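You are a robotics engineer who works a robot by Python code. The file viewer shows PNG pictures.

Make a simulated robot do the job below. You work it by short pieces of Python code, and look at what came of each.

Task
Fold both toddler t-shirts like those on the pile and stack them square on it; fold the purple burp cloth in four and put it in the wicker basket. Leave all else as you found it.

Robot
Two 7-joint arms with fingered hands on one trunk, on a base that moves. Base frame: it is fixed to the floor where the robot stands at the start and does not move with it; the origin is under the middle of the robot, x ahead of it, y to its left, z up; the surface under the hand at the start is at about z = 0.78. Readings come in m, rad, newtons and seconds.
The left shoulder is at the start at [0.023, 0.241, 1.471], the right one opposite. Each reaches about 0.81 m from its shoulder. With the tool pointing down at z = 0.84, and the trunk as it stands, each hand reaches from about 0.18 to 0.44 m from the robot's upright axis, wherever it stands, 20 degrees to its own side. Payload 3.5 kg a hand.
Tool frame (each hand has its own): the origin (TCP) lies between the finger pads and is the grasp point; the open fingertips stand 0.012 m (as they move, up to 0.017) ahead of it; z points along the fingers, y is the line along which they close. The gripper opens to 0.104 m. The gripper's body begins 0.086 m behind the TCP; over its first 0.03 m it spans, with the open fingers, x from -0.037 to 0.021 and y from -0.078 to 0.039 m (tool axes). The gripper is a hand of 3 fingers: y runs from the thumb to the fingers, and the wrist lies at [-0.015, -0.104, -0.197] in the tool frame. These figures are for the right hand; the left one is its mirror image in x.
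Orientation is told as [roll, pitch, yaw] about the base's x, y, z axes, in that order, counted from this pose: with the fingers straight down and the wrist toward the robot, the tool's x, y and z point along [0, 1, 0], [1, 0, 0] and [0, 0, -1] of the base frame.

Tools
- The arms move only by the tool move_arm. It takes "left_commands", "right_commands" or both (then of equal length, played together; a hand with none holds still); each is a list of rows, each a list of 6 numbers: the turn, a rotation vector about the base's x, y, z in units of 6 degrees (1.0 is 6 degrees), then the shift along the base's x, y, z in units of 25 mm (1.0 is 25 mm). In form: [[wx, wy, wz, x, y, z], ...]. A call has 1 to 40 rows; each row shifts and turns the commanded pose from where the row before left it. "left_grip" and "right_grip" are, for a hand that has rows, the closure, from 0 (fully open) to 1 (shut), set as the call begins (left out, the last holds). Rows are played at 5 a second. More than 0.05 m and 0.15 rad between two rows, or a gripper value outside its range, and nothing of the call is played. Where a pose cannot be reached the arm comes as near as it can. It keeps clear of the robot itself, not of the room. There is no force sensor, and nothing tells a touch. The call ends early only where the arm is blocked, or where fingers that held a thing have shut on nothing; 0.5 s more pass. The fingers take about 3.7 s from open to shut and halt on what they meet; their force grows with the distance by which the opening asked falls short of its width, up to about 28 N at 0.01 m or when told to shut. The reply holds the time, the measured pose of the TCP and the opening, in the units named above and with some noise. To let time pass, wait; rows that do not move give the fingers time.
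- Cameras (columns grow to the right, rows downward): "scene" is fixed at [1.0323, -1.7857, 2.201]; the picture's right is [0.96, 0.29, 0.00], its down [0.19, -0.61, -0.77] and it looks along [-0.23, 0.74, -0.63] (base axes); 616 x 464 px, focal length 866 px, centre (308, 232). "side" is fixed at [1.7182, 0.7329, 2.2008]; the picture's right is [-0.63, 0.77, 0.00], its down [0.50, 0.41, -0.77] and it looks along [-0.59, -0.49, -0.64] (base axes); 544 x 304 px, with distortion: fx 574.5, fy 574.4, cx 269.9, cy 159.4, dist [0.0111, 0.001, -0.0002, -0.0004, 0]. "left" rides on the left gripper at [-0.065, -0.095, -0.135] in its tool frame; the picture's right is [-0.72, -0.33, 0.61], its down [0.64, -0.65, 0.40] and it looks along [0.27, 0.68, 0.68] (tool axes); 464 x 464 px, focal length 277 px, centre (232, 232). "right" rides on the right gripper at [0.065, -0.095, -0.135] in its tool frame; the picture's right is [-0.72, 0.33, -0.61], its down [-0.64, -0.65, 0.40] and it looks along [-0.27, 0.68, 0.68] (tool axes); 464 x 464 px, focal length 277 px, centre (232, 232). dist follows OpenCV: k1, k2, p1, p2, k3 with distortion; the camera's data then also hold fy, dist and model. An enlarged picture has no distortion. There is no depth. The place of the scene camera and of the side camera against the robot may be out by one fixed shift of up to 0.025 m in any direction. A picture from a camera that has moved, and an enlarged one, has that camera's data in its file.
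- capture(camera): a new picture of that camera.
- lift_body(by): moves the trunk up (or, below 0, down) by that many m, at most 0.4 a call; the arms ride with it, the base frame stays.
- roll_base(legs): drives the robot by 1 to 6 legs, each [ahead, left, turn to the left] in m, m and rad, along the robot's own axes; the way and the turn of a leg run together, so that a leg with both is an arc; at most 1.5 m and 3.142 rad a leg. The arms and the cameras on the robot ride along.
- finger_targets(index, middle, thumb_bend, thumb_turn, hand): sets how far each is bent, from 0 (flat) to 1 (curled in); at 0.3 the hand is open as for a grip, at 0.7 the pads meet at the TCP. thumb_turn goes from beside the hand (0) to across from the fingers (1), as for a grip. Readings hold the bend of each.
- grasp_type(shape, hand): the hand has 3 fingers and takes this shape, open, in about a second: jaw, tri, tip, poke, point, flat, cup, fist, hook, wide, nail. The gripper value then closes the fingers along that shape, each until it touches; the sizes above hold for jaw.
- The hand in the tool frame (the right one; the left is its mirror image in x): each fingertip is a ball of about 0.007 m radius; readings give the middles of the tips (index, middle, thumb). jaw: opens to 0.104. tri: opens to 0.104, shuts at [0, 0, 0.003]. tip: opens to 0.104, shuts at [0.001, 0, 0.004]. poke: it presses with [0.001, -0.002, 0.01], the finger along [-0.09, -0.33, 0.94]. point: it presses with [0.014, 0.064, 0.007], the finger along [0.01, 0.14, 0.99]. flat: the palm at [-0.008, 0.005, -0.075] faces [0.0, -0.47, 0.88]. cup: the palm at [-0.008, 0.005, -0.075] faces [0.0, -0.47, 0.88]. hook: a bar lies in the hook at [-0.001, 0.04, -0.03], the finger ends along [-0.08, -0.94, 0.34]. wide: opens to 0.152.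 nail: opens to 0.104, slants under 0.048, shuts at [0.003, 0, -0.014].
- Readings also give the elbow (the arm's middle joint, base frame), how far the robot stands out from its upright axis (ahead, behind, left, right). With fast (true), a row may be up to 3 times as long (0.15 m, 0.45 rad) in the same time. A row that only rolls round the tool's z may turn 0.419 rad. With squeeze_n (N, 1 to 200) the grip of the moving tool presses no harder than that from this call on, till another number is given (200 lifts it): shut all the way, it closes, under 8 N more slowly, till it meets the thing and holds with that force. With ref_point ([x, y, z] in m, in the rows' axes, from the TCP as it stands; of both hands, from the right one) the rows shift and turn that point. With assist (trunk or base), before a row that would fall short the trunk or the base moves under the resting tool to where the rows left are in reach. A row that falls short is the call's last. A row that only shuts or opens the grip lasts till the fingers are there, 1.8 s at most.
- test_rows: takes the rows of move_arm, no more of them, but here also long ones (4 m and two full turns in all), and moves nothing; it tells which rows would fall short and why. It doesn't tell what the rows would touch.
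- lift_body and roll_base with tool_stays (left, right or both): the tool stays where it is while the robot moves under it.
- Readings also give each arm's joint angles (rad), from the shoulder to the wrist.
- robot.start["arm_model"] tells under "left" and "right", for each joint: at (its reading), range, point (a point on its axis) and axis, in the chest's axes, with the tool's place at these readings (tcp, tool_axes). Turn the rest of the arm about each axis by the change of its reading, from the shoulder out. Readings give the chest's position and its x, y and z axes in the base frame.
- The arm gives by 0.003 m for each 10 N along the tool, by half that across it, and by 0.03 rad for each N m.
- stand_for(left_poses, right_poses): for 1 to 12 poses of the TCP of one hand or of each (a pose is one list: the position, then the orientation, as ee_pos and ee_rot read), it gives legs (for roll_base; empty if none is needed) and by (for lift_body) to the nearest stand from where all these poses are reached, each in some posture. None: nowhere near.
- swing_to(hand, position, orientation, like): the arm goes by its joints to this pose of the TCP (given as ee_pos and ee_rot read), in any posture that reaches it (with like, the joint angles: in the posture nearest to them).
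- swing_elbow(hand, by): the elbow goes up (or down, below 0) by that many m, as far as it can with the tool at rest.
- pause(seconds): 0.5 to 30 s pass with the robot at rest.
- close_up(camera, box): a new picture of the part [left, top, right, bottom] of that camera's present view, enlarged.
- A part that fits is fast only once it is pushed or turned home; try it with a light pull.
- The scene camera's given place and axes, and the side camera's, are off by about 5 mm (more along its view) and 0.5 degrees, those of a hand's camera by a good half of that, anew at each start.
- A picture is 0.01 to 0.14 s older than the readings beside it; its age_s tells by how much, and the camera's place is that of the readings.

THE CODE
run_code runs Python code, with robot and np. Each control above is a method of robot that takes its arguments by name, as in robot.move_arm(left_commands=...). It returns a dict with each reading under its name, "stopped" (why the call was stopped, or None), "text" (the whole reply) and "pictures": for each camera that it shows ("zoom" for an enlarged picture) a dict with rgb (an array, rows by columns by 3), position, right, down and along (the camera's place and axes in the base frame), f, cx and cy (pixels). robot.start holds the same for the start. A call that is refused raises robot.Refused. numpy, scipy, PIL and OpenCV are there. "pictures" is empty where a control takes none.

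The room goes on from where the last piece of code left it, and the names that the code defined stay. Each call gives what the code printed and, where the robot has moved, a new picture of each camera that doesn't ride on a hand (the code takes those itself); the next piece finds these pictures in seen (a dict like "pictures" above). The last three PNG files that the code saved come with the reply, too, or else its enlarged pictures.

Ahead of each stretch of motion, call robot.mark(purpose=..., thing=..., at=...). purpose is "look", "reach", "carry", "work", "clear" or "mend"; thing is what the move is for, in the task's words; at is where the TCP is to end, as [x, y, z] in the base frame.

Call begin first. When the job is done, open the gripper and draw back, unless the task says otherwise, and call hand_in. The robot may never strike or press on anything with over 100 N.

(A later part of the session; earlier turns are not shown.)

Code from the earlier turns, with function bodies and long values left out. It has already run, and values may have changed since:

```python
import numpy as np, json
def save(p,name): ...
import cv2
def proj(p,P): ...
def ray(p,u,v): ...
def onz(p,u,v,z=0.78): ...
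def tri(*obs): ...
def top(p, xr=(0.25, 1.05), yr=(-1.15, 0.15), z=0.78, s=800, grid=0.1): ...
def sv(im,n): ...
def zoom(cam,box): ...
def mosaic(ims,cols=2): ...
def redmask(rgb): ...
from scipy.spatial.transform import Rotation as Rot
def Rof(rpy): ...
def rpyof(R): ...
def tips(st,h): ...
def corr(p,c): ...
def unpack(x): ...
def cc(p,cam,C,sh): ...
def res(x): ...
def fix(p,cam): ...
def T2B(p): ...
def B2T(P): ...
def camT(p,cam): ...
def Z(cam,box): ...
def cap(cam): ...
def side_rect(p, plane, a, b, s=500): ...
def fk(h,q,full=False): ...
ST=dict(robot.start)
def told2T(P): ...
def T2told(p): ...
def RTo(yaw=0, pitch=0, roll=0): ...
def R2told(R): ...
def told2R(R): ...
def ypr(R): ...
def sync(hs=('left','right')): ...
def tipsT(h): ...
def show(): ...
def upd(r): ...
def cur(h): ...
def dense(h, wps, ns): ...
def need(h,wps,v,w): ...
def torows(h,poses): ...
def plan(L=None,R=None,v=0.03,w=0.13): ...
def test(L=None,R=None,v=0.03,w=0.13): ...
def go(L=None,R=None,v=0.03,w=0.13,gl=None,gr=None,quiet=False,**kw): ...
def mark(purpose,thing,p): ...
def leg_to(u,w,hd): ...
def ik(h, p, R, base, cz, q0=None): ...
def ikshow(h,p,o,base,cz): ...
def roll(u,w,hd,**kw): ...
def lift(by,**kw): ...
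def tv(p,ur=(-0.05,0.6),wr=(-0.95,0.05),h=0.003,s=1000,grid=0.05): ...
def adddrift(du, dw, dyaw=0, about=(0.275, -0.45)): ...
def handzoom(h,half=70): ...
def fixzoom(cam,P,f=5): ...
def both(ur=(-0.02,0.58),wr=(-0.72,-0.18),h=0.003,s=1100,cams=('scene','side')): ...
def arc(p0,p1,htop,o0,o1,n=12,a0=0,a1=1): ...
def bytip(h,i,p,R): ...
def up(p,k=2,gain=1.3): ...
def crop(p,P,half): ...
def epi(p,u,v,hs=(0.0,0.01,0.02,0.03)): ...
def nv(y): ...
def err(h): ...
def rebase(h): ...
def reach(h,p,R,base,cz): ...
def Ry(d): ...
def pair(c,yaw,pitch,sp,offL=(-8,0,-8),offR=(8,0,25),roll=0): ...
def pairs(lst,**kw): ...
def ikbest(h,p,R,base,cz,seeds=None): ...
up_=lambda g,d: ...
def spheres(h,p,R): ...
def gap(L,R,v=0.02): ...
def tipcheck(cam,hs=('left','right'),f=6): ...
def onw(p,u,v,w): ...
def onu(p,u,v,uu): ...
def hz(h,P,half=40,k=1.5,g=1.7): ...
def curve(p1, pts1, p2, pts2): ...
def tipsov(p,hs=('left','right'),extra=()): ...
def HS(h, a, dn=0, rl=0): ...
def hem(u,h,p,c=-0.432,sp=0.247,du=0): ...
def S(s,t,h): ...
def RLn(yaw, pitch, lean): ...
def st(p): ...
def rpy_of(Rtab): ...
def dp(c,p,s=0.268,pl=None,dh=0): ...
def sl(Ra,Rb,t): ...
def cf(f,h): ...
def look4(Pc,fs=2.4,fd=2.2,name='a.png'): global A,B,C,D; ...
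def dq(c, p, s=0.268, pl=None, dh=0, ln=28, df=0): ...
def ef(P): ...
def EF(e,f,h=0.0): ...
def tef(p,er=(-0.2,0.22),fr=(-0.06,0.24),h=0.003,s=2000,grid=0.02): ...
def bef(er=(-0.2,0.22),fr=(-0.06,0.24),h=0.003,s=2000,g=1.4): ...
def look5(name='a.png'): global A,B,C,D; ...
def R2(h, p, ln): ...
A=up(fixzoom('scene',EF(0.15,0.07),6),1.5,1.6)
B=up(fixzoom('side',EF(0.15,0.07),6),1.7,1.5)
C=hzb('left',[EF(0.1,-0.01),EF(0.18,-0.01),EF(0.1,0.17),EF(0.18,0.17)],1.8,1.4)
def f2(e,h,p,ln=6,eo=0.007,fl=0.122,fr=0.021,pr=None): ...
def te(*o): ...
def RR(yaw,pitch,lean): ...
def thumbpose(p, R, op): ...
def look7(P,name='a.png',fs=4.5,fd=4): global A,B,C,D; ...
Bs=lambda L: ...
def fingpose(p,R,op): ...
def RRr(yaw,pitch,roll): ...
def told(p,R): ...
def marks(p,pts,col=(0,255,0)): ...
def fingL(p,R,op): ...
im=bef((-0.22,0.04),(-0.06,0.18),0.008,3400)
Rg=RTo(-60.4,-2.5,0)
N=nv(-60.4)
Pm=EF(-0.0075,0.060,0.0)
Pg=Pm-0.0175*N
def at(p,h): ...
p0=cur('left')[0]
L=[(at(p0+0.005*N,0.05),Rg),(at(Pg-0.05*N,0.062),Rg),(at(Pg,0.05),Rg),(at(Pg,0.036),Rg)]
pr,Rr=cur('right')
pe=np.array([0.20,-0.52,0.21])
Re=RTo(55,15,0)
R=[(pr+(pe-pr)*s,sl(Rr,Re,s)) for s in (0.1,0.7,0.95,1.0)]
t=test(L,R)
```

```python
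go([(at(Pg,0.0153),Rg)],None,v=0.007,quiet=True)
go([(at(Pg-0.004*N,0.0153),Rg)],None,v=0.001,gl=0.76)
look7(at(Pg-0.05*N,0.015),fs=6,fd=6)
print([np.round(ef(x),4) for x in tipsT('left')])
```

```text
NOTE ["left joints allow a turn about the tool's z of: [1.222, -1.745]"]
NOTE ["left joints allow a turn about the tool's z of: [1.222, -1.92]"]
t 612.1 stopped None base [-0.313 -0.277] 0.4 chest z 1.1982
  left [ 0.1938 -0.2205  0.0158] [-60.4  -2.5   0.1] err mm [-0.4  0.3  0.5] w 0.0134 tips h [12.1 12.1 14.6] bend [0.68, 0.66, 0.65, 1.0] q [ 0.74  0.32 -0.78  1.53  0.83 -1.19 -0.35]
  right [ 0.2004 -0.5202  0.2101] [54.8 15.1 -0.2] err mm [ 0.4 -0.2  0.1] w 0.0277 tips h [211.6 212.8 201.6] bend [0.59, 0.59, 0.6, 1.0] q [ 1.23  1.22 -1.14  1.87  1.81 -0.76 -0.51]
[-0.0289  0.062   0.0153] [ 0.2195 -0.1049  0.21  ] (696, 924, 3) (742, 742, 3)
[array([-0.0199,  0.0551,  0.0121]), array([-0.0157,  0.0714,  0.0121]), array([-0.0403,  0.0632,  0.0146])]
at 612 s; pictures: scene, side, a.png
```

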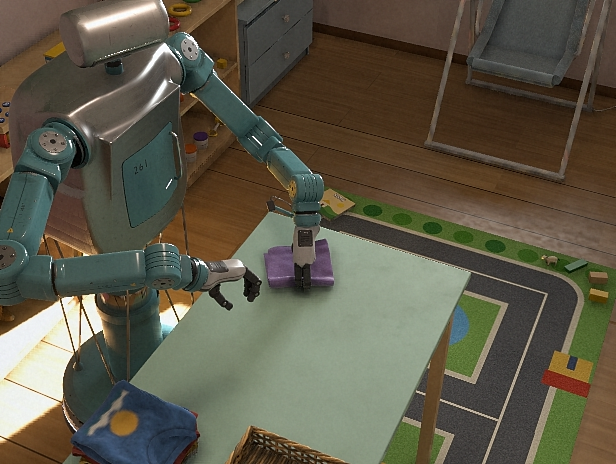

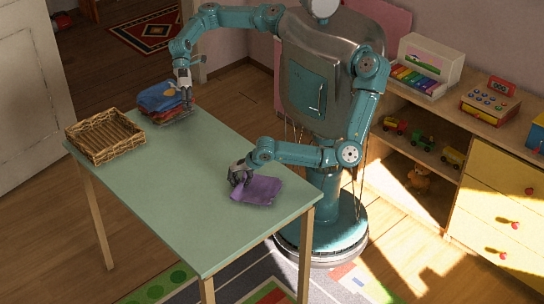

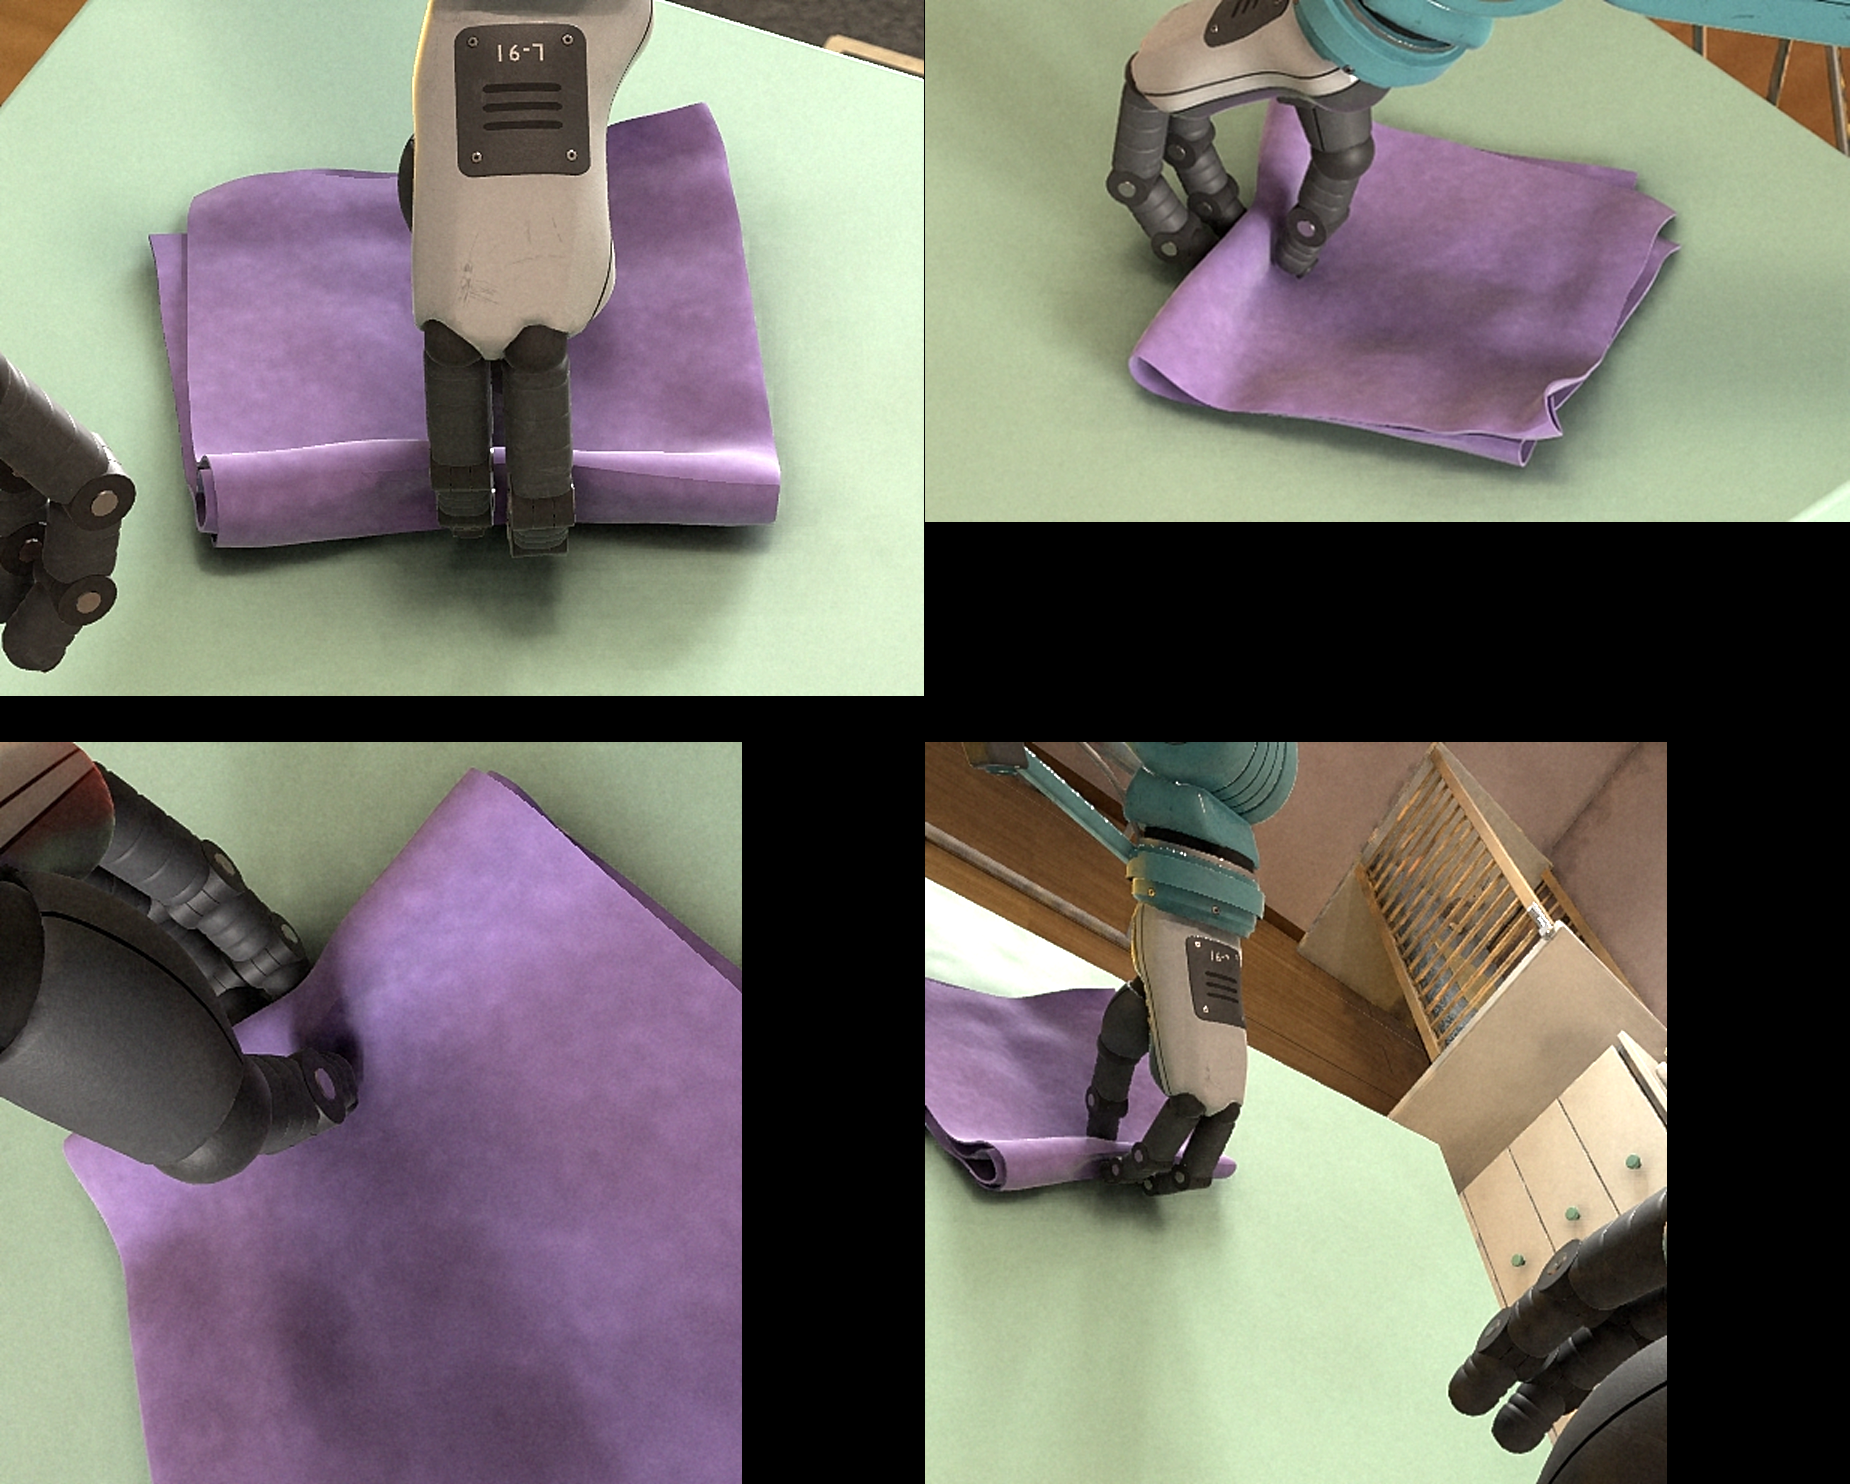

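```python
go([(at(Pg-0.006*N,0.0153),Rg)],None,v=0.0007,gl=1.0,quiet=True)
mark('carry','purple burp cloth',np.array([0.47,-0.79,0.03]))
go([(at(Pg-0.008*N,0.03),Rg),(at(Pg-0.022*N,0.07),Rg)],None,v=[0.006,0.01])
look7(at(Pg-0.06*N,0.03),fs=6,fd=6)
```

```text
NOTE ["left joints allow a turn about the tool's z of: [1.222, -1.92]"]
NOTE ["left joints allow a turn about the tool's z of: [1.745, -1.92]"]
t 616.0 stopped None base [-0.313 -0.277] 0.4 chest z 1.1982
  left [ 0.1853 -0.2051  0.0705] [-60.4  -2.5   0.1] err mm [-0.  -0.   0.5] w 0.0018 tips h [65.2 66.8 69.5] bend [0.7, 0.71, 0.69, 1.0] q [ 0.78  0.39 -0.74  1.7   0.88 -1.33 -0.26]
  right [ 0.2004 -0.5202  0.2101] [54.8 15.1 -0.2] err mm [ 0.4 -0.2  0.1] w 0.0277 tips h [211.6 212.8 201.6] bend [0.59, 0.59, 0.6, 1.0] q [ 1.23  1.22 -1.14  1.87  1.81 -0.76 -0.51]
[-0.0468  0.0637  0.07  ] [ 0.2195 -0.1049  0.21  ] (696, 924, 3) (742, 742, 3)
at 616 s; pictures: scene, side, a.png
```

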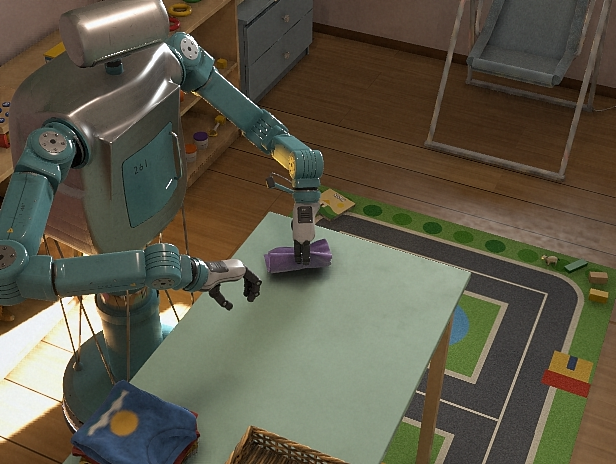

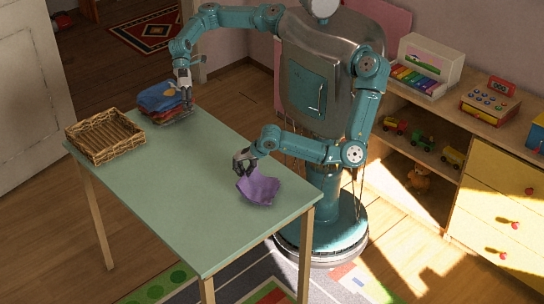

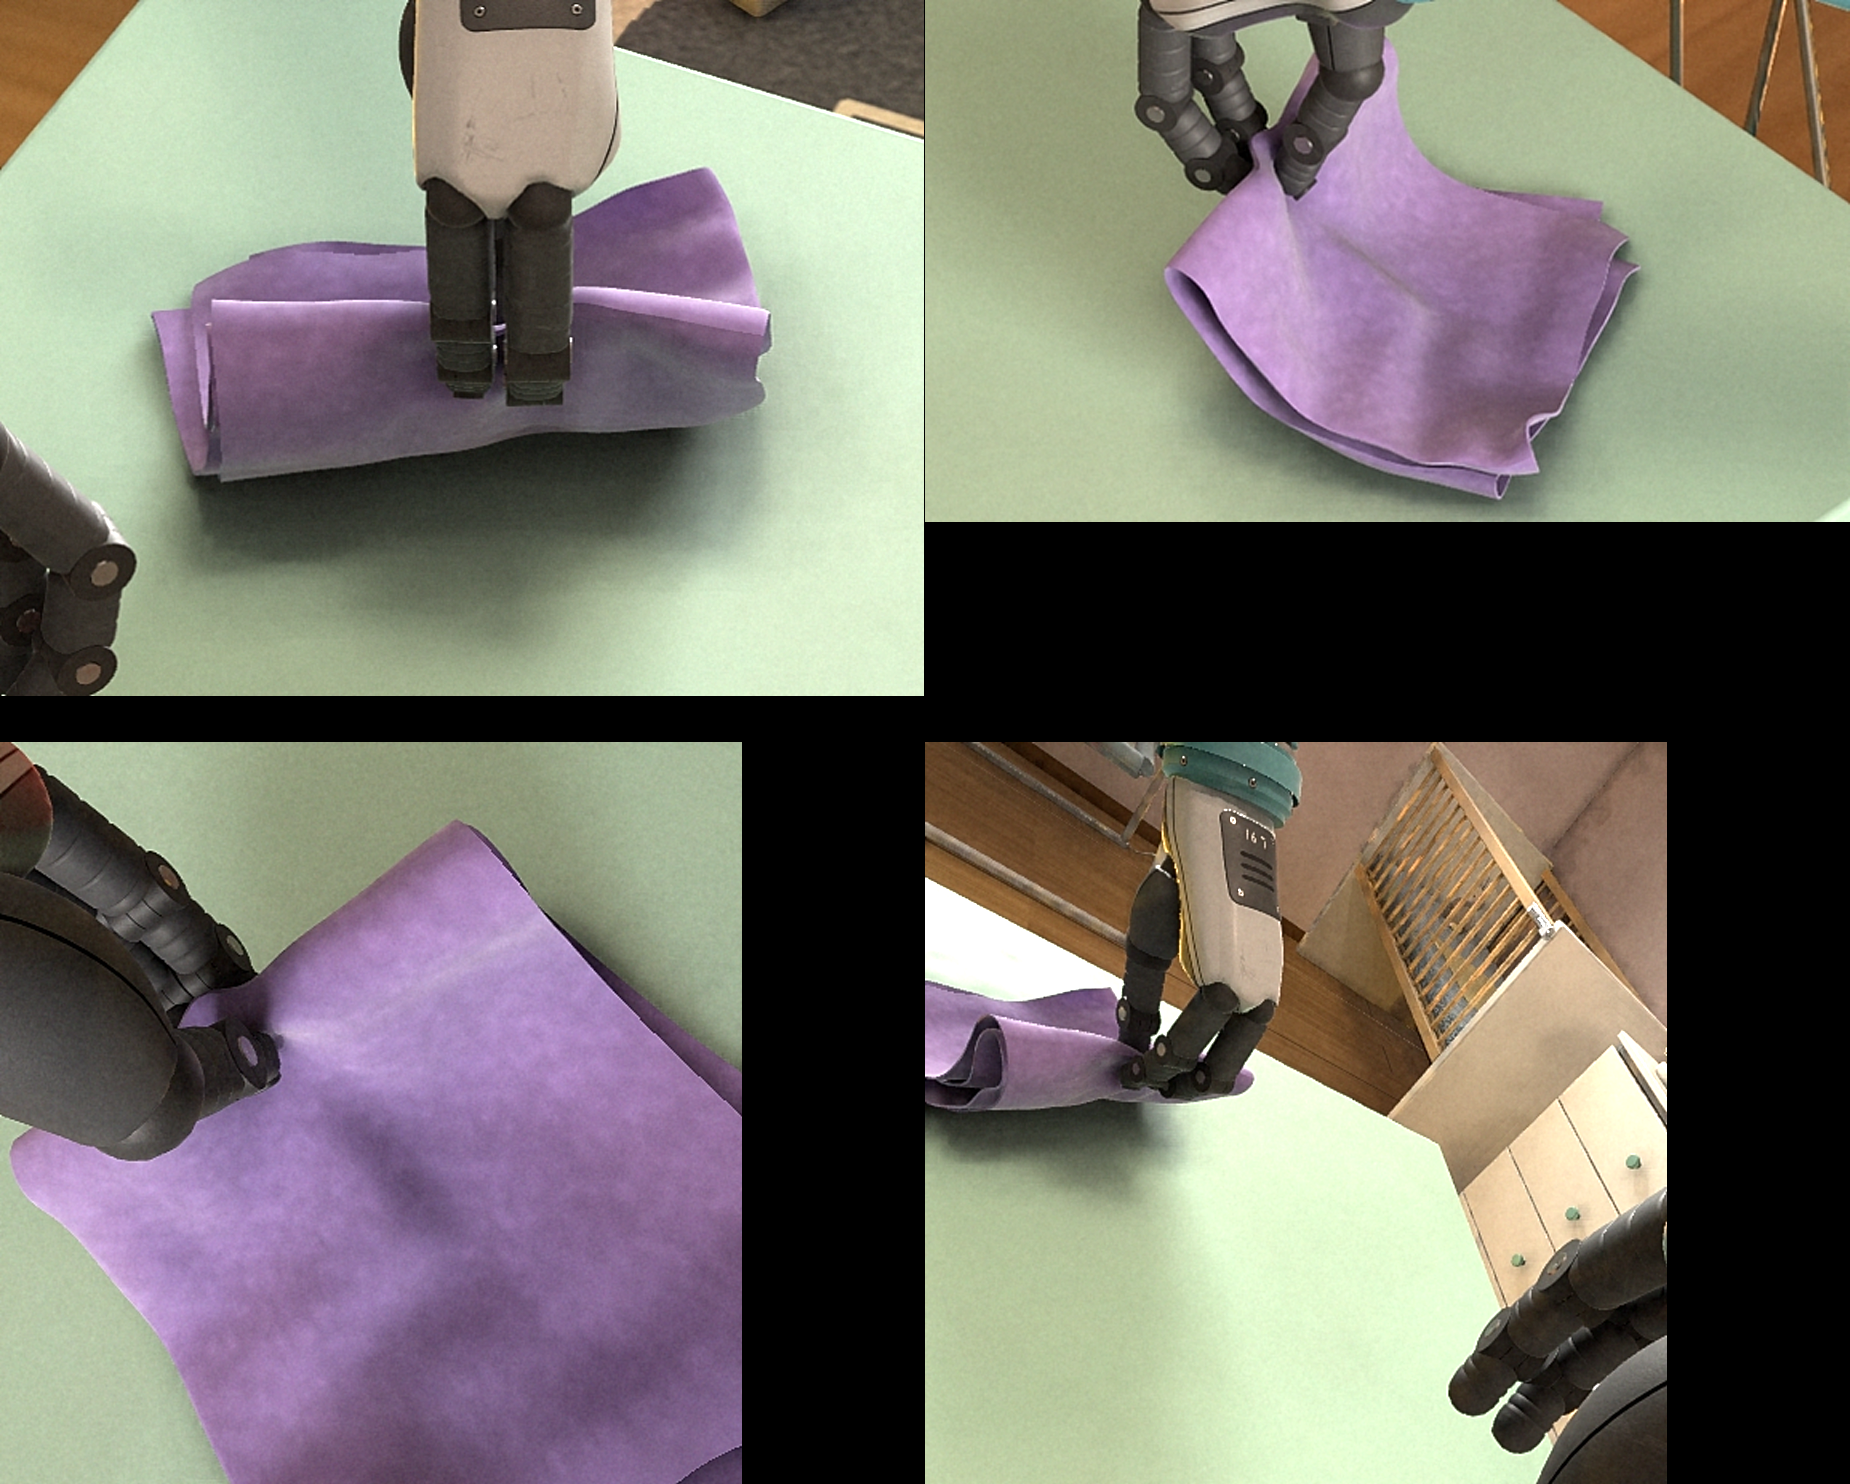

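```python
Pb=np.array([0.417,-0.794,0.03])
B1=fixzoom('side',Pb,6); A1=fixzoom('scene',np.array([0.40,-0.72,0.05]),4)
B1u=up(B1,3,1.6); A1u=up(A1,2,2.0)
sv(B1u['rgb'],'b.png'); sv(A1u['rgb'],'a.png')
```

```text
at 616 s; pictures: b.png, a.png
```

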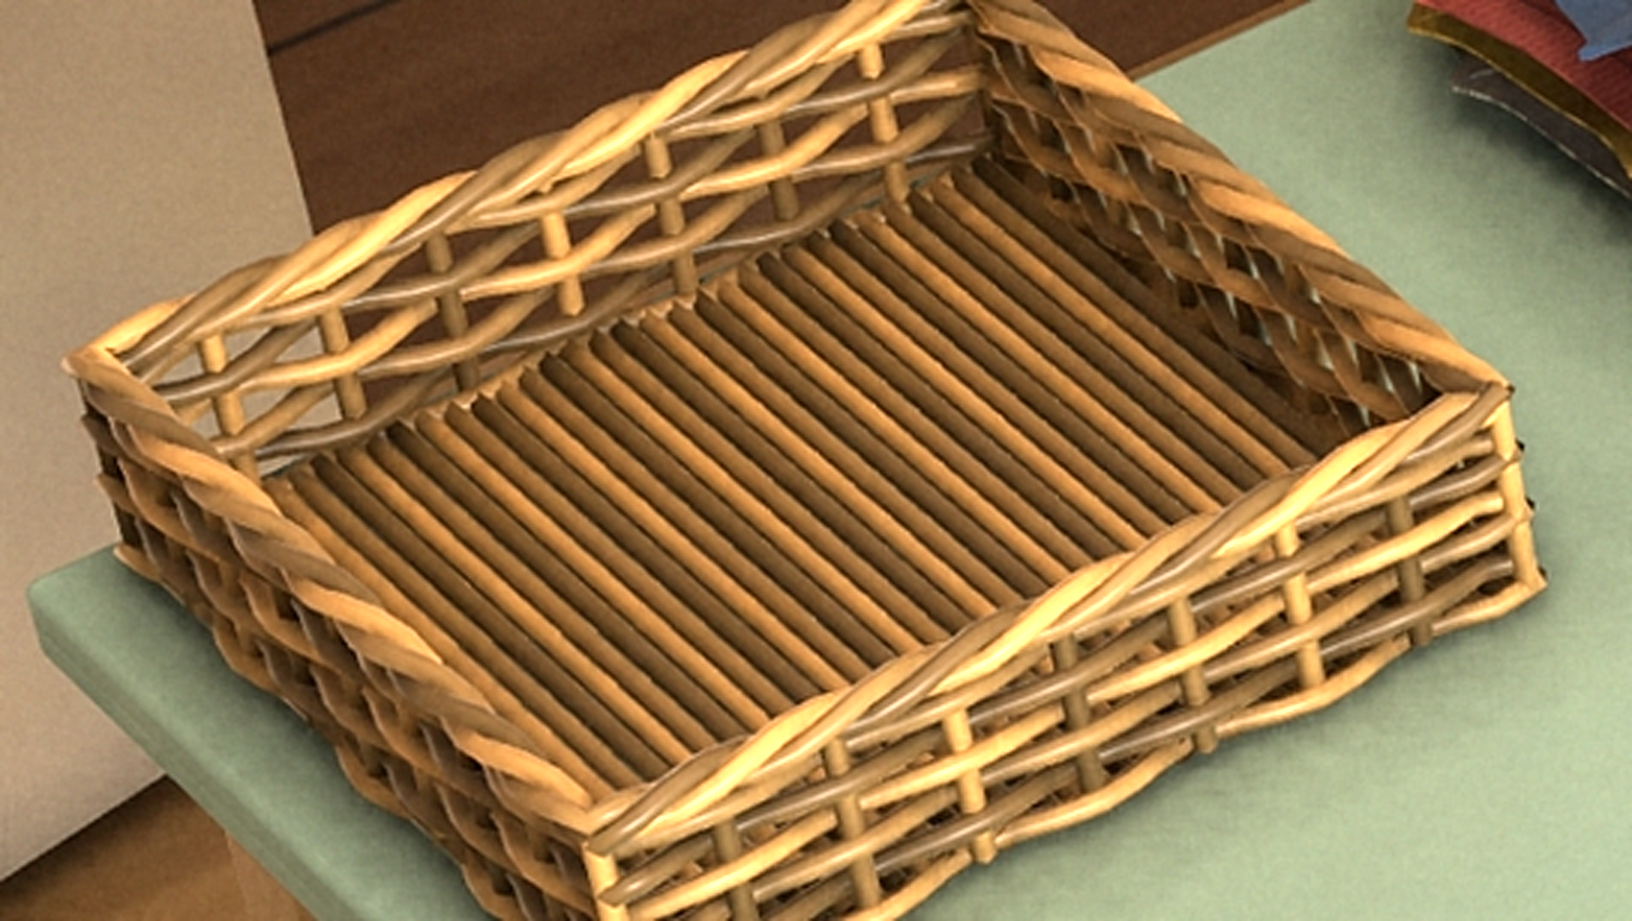

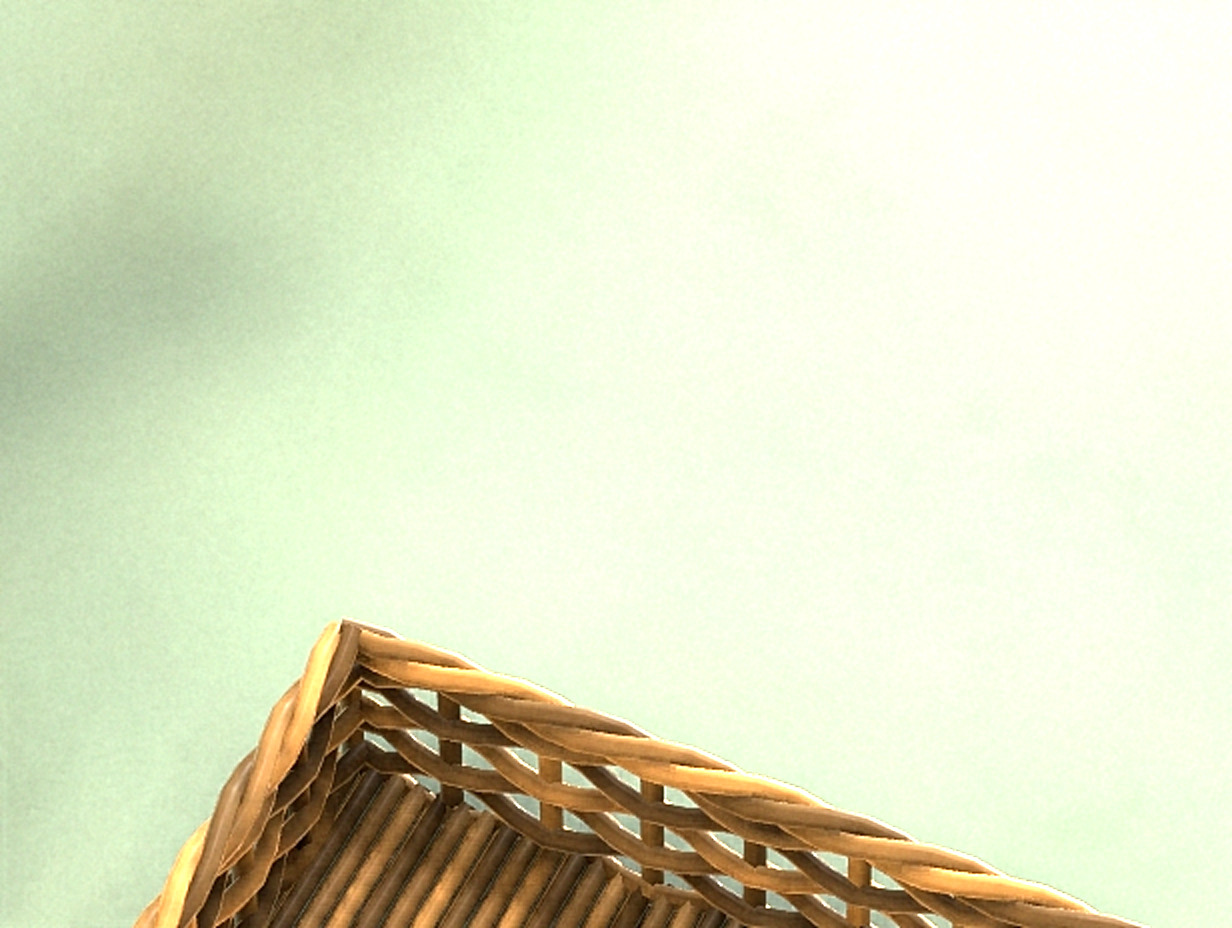

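```python
X,r=tri((B1u,1510,388),(A1u,343,620)); print('near-left rim outer',X,r)
hr=X[2]
for nm,uv in [('near-left',(1510,388)),('far-left',(590,825)),('far-right',(65,358)),('near-left inner',(1440,395)),('far-left inner',(640,785)),('far-right inner',(115,352))]:
    print(nm,np.round(onz(B1u,*uv,hr),4))
print('bottom near-left outer',onz(B1u,1545,580,0.003))
print('floor near-right',onz(B1u,990,160,0.008),'floor along right wall',onz(B1u,275,480,0.008))
print('scene floor corner',onz(A1u,372,770,0.008), 'scene rim',onz(A1u,1140,925,hr),onz(A1u,135,925,hr))
```

```text
near-left rim outer [ 0.30603239 -0.68379144  0.0561096 ] [np.float64(0.00047776927771827753), np.float64(0.0004777692777181246)]
near-left [ 0.3055 -0.684   0.0561]
far-left [ 0.5297 -0.6862  0.0561]
far-right [ 0.5326 -0.9079  0.0561]
near-left inner [ 0.3181 -0.6922  0.0561]
far-left inner [ 0.5154 -0.6908  0.0561]
far-right inner [ 0.5235 -0.9024  0.0561]
bottom near-left outer [ 0.30535149 -0.68326933  0.003     ]
floor near-right [ 0.31492947 -0.89861698  0.008     ] floor along right wall [ 0.49716406 -0.90048009  0.008     ]
scene floor corner [ 0.31545096 -0.68912308  0.008     ] scene rim [ 0.51703096 -0.68283935  0.0561096 ] [ 0.3038083 -0.7830862  0.0561096]
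at 616 s; pictures: none, as the robot has not moved
```

```python
S=cap('side')
for nm,uv in [('door a',(73,140)),('door b',(2,197)),('door frame',(198,84)),('wall',(265,66))]:
    print(nm,np.round(onz(S,*uv,-0.779),3))
def reach2(h,p,R,base,cz):
    b=(base[0]+0.052*np.cos(np.radians(base[2])),base[1]+0.052*np.sin(np.radians(base[2])),base[2])
    return reach(h,p,R,b,cz)
print('now',reach2('left',*cur('left'),(-0.313,-0.277,0.4),1.198), 'q4',ST['left_joint angles'][3])
for base in [(-0.21,-0.80,0.4),(-0.21,-0.84,0.4),(-0.22,-0.78,-13),(-0.21,-0.80,-10)]:
    print(base,[round(reach2('left',p,R,base,1.198),3) for p,R in [((0.34,-0.80,0.16),RTo(0,0,0)),((0.475,-0.80,0.025),RTo(0,0,0)),((0.475,-0.80,0.025),RTo(0,10,0)),((0.475,-0.80,0.15),RTo(0,10,0))]])
sv(up(S,3,1.6)['rgb'],'b.png')
```

```text
door a [ 0.152 -1.916 -0.779]
door b [ 0.69  -1.716 -0.779]
door frame [-0.812 -1.904 -0.779]
wall [-1.328 -1.764 -0.779]
now 0.4280599342518544 q4 1.7
(-0.21, -0.8, 0.4) [np.float64(0.443), np.float64(0.592), np.float64(0.572), np.float64(0.537)]
(-0.21, -0.84, 0.4) [np.float64(0.424), np.float64(0.578), np.float64(0.557), np.float64(0.521)]
(-0.22, -0.78, -13) [np.float64(0.405), np.float64(0.554), np.float64(0.535), np.float64(0.497)]
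(-0.21, -0.8, -10) [np.float64(0.398), np.float64(0.55), np.float64(0.53), np.float64(0.492)]
at 616 s; pictures: b.png
```

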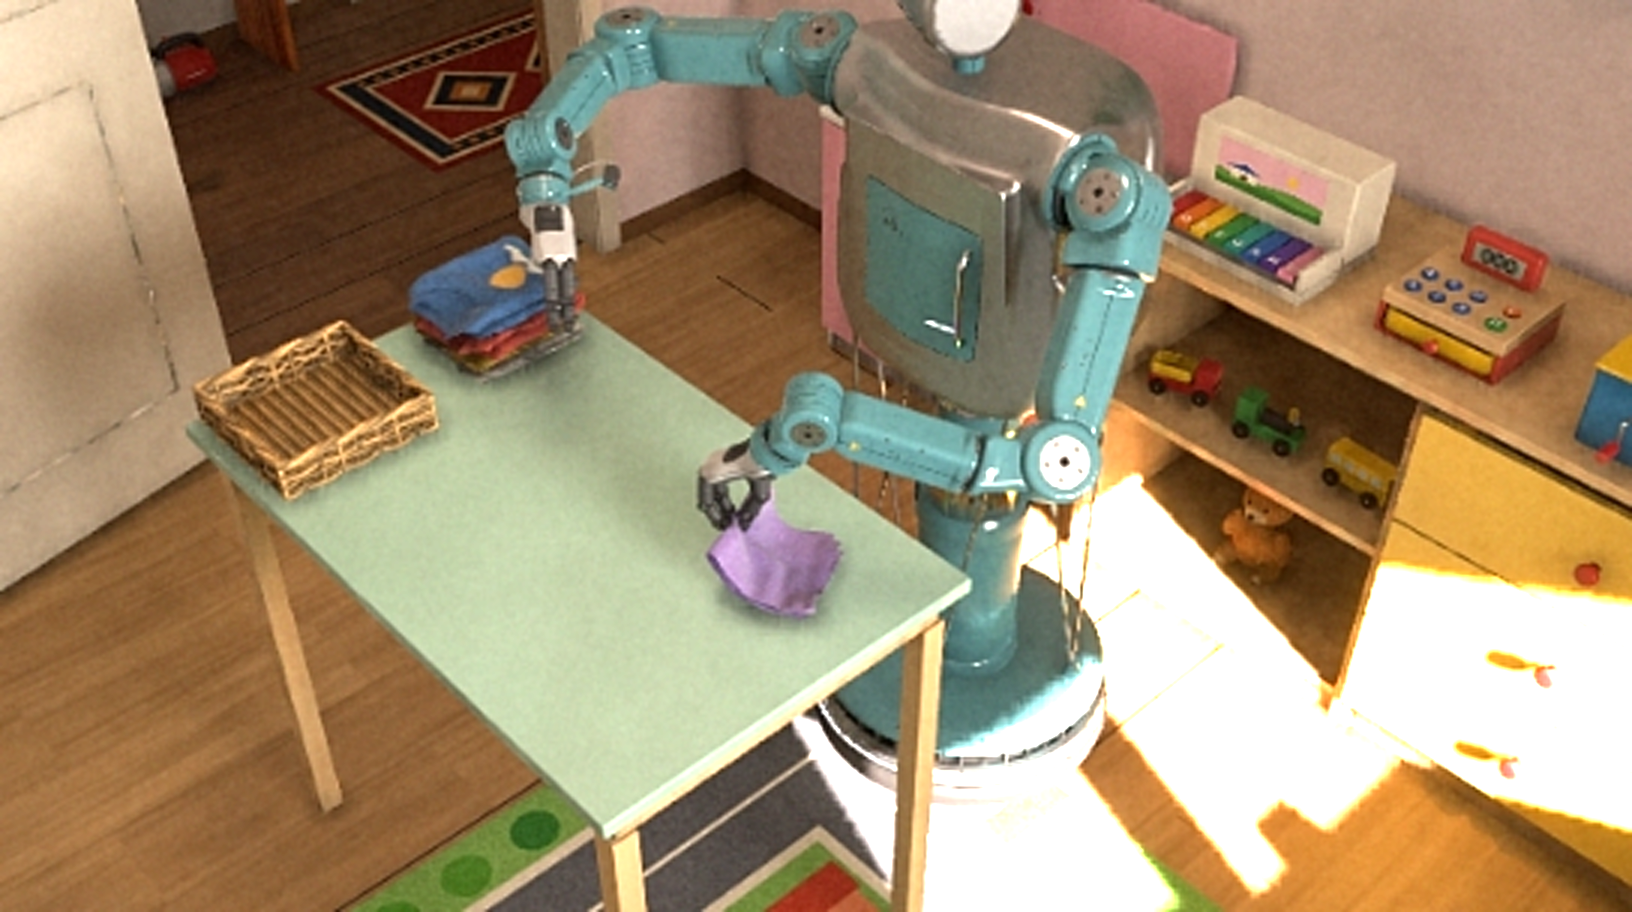

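```python
S3=up(S,3,1.6)
print('far-right leg foot',onz(S3,330,808,-0.779), onz(S3,322,806,-0.779),onz(S3,342,803,-0.779))
print('near-left leg top',onz(S3,922,640,-0.03),onz(S3,905,648,-0.03),onz(S3,944,625,-0.03))
im=S3['rgb'].copy()
b=np.array([-0.313,-0.277])
for rr,z,c in [(0.24,0.05,(255,0,0)),(0.24,0.15,(0,0,255)),(0.20,0.15,(0,255,0))]:
    pts=np.array([[b[0]+rr*np.cos(a),b[1]+rr*np.sin(a),z-0.779] for a in np.linspace(0,2*np.pi,90)])
    uv=proj(S3,pts).astype(np.int32); cv2.polylines(im,[uv],True,c,1)
sv(im[450:912,700:1300].repeat(2,0).repeat(2,1),'b.png')
z=up(Z('scene',[0,280,246,464]),2,2.2); sv(z['rgb'],'a.png')
```

```text
far-right leg foot [ 0.51756958 -0.86602032 -0.779     ] [ 0.52493504 -0.87842233 -0.779     ] [ 0.49786636 -0.86184244 -0.779     ]
near-left leg top [ 0.0951724   0.01281678 -0.03      ] [ 0.11935783  0.00845726 -0.03      ] [ 0.05783932  0.0131061  -0.03      ]
at 616 s; pictures: b.png, a.png
```

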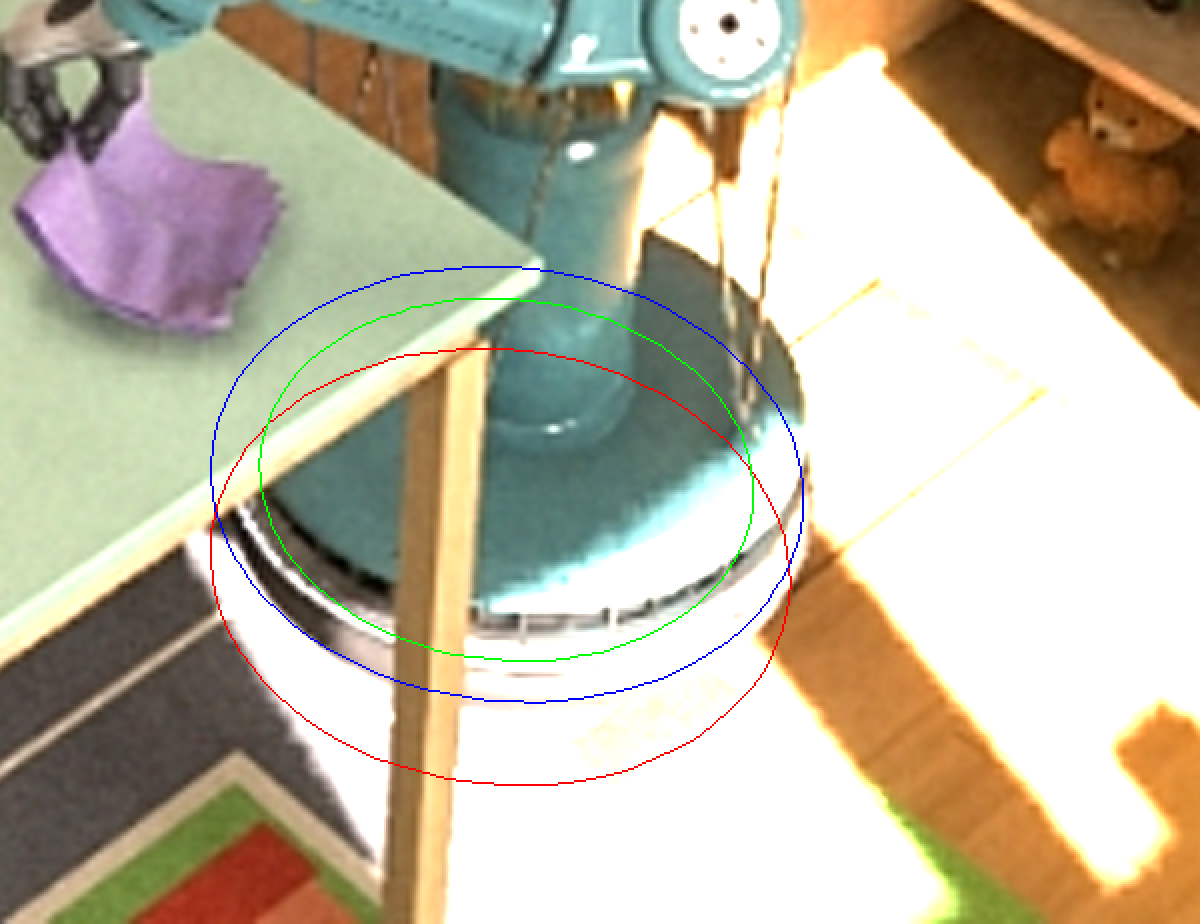

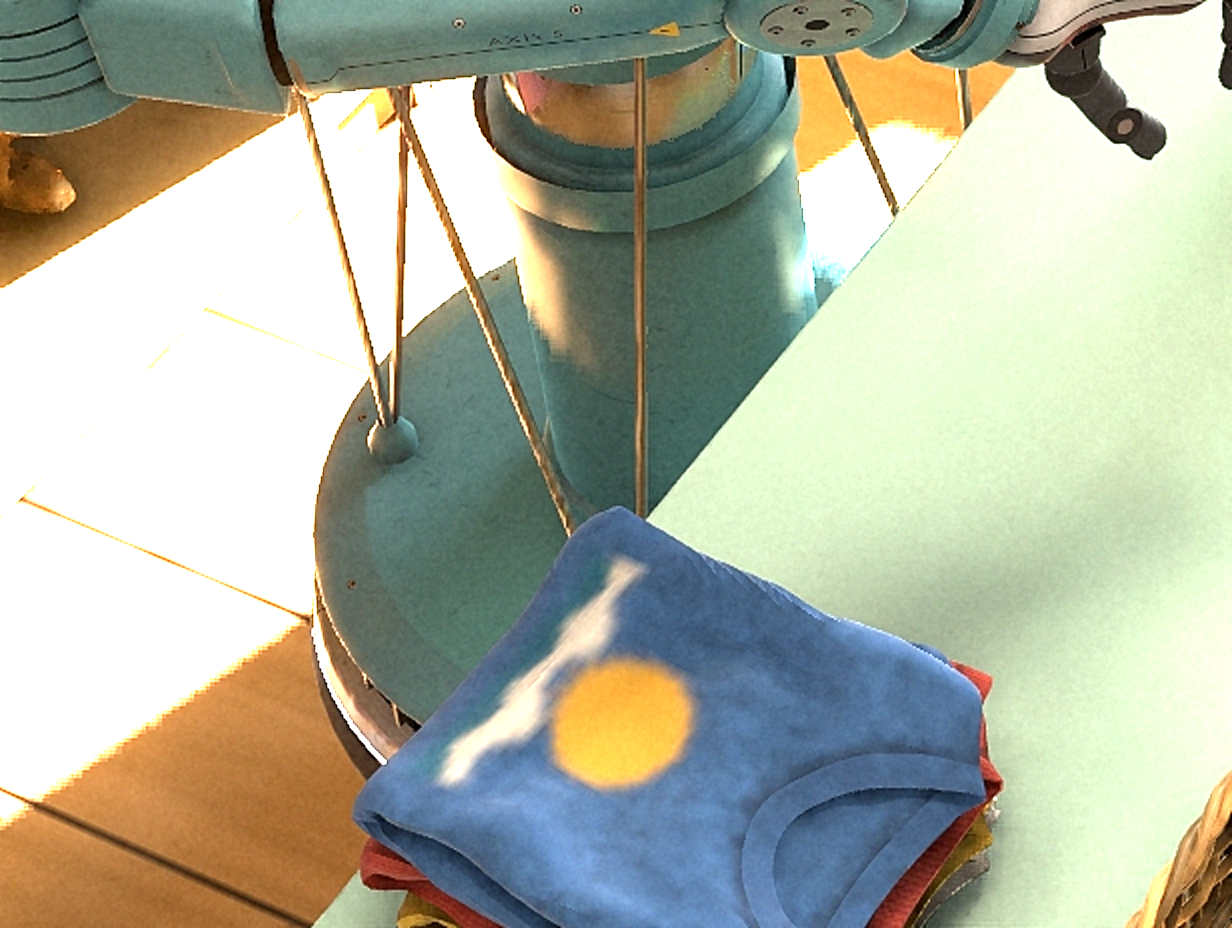

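```python
L=[(at(Pg-0.05*N,0.125),Rg),(np.array([0.172,-0.15,0.18]),RTo(-50,0,0)),(np.array([0.225,-0.065,0.245]),RTo(20,8,0))]
t=test(L,None); print(t['text'].split('\n')[0][:300])
if 'every row' in t['text']:
    go(L,None,v=[0.015,0.018,0.02],w=0.12)
    look7(cur('left')[0]-[0,0,0.06],fs=5,fd=4)
```

```text
TEST 16 every row is in reach
left fingertips at the last pose, as now bent (base frame): [[0.624, -0.153, 1.021], [0.62, -0.137, 1.022], [0.611, -0.149, 1.022]]
every row is in reach
NOTE ["left joints allow a turn about the tool's z of: [4.014, 0.0]"]
t 620.5 stopped None base [-0.313 -0.277] 0.4 chest z 1.1982
  left [ 0.2241 -0.0652  0.2449] [19.9  8.   0.3] err mm [-0.9 -0.2 -0.1] w 0.0015 tips h [242.1 242.3 243.4] bend [0.7, 0.71, 0.69, 1.0] q [ 0.95  0.44 -0.59  2.08  0.22 -2.01  0.91]
  right [ 0.2005 -0.5202  0.2101] [54.8 15.1 -0.2] err mm [ 0.5 -0.2  0.1] w 0.0277 tips h [211.6 212.8 201.6] bend [0.59, 0.59, 0.6, 1.0] q [ 1.23  1.22 -1.14  1.87  1.81 -0.76 -0.51]
[-0.1388  0.1766  0.245 ] [ 0.2195 -0.1049  0.21  ] (696, 924, 3) (742, 742, 3)
at 622 s; pictures: scene, side, a.png
```

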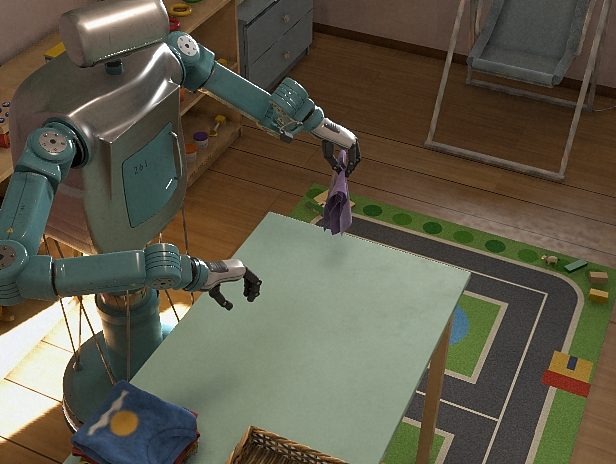

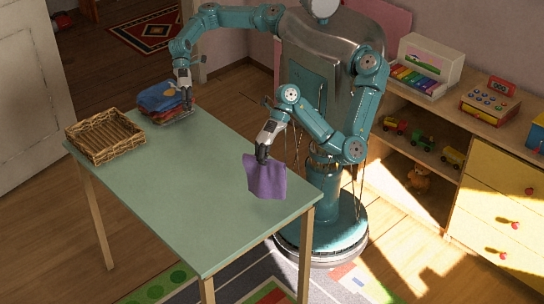

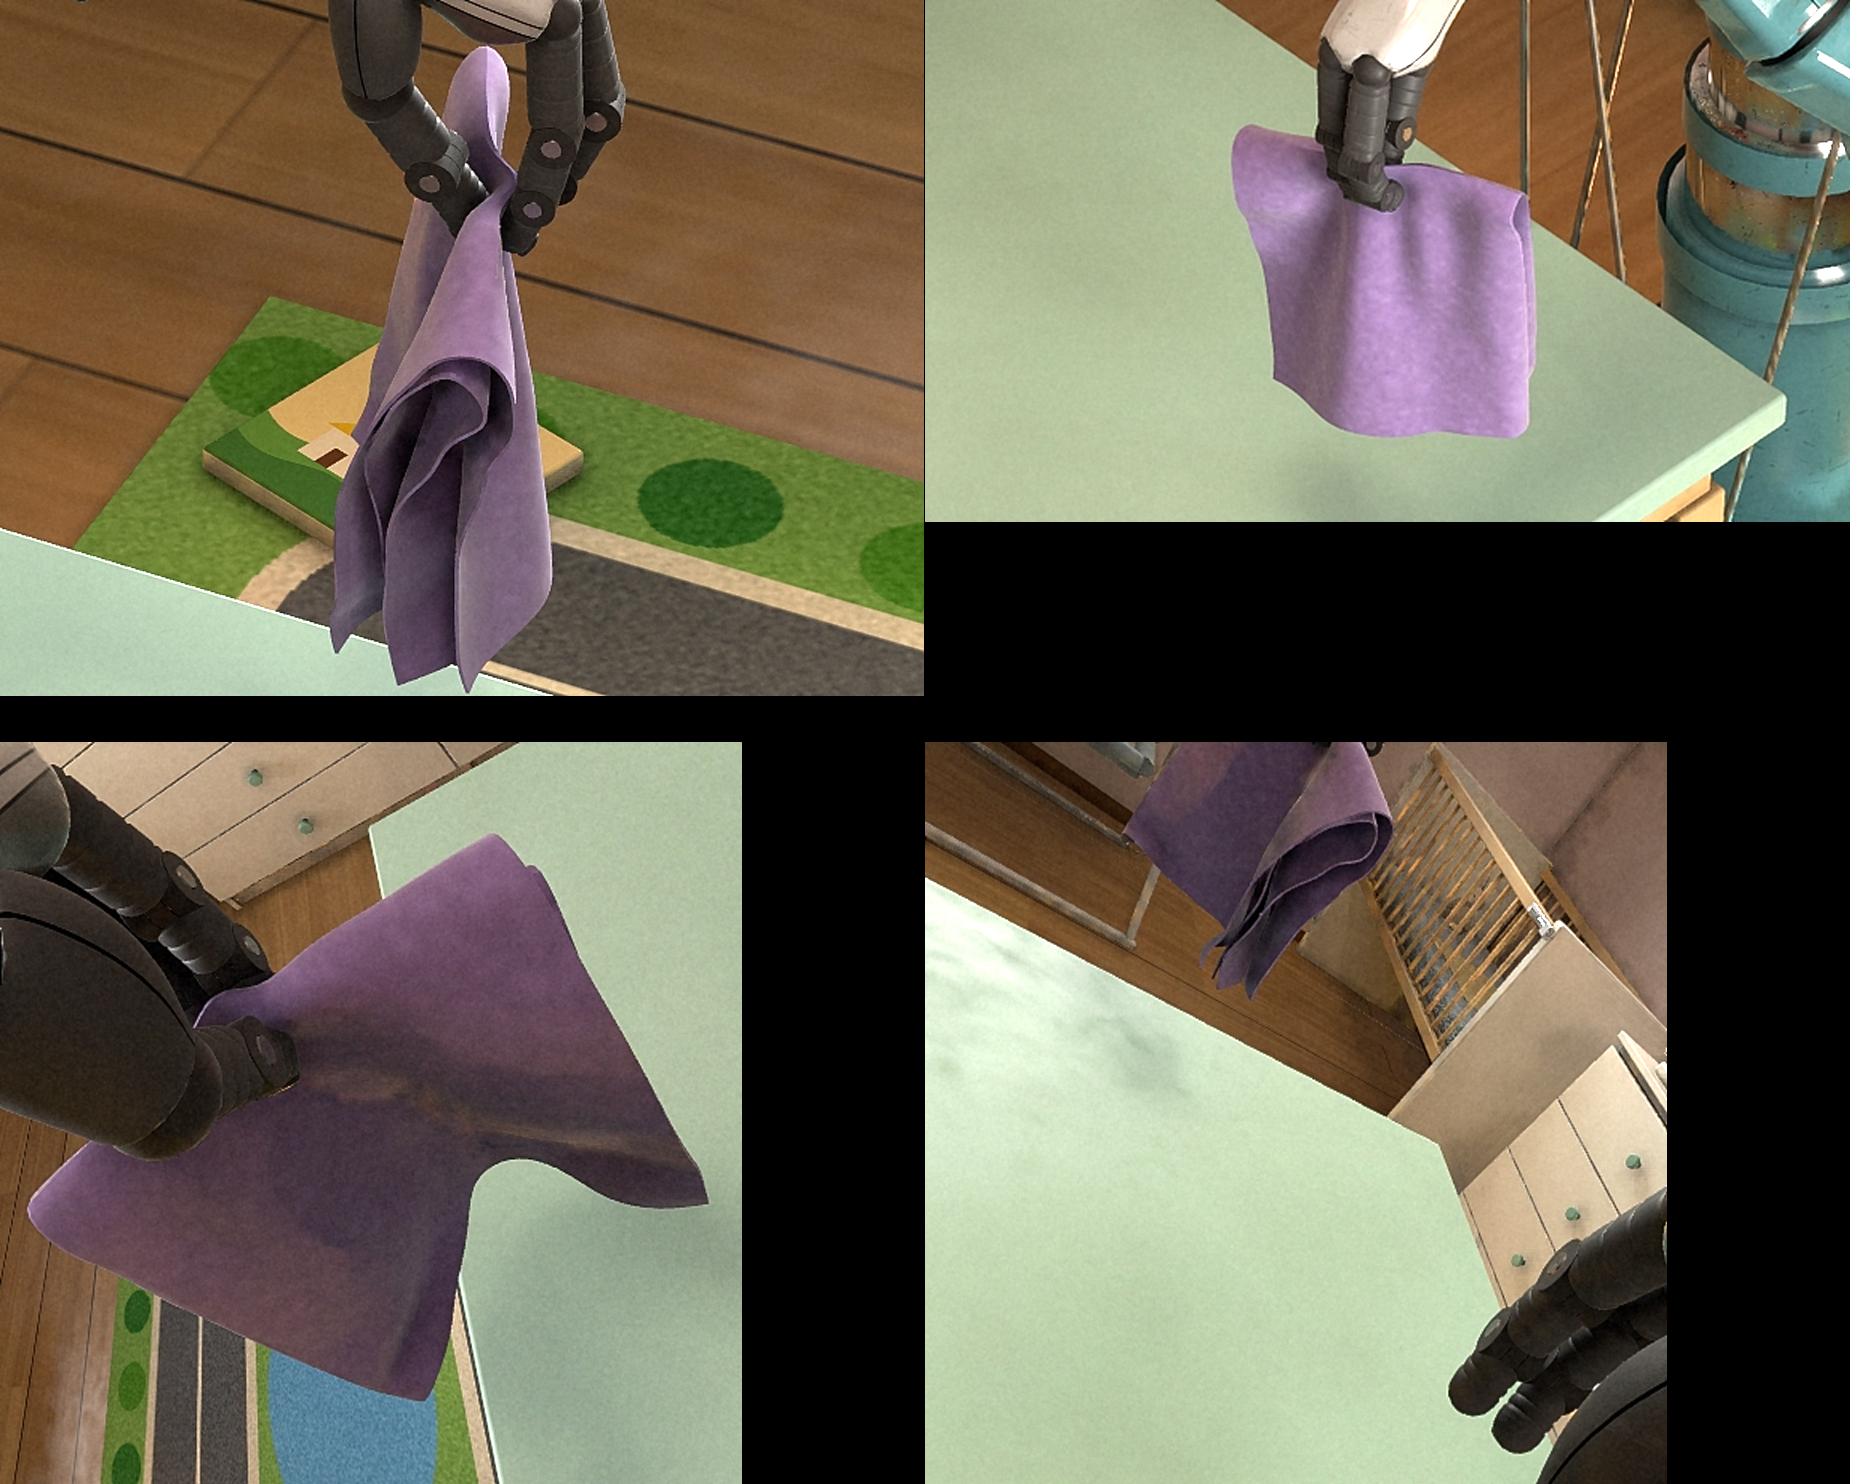

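```python
p,Rl=cur('left'); Rz=Rot.from_euler('z',-20,degrees=True).as_matrix()
for nm,pp in [('top corner',((A,338,652),(C,708,1203-742))),('fold1 corner',((A,355,443),(C,428,1400-742))),('bottom corner',((A,468,692),(B,1275-925,378))),('fold2 right',((A,455,357),(C,495,835-742))),('fold2 left',((A,487,47),(C,28,1210-742))),('fold1 corner b',((B,1522-925,435),(C,428,1400-742))),('mid',((A,550,595),(B,1350-925,432)))]:
    X,r=tri(*pp); print(nm,np.round(Rz@(X-p),3),np.round(r[0],4))
print('elbows',told2T(ST['left_elbow']),told2T(ST['right_elbow']))
print(leg_to(-0.255,-0.79,-22))
```

```text
top corner [-0.037 -0.055 -0.142] 0.0024
fold1 corner [-0.042  0.062 -0.149] 0.0047
bottom corner [ 0.008 -0.06  -0.151] 0.0013
fold2 right [ 0.001 -0.077 -0.003] 0.0014
fold2 left [0.001 0.084 0.001] 0.0003
fold1 corner b [-0.036  0.064 -0.173] 0.0079
mid [ 0.03  -0.008 -0.149] 0.0012
elbows [-0.0225716   0.07901286  0.242     ] [-0.11958015 -0.78994476  0.369     ]
[0.15413743892556725, -0.4961099243836059, -0.3915987755982986]
at 622 s; pictures: none, as the robot has not moved
```

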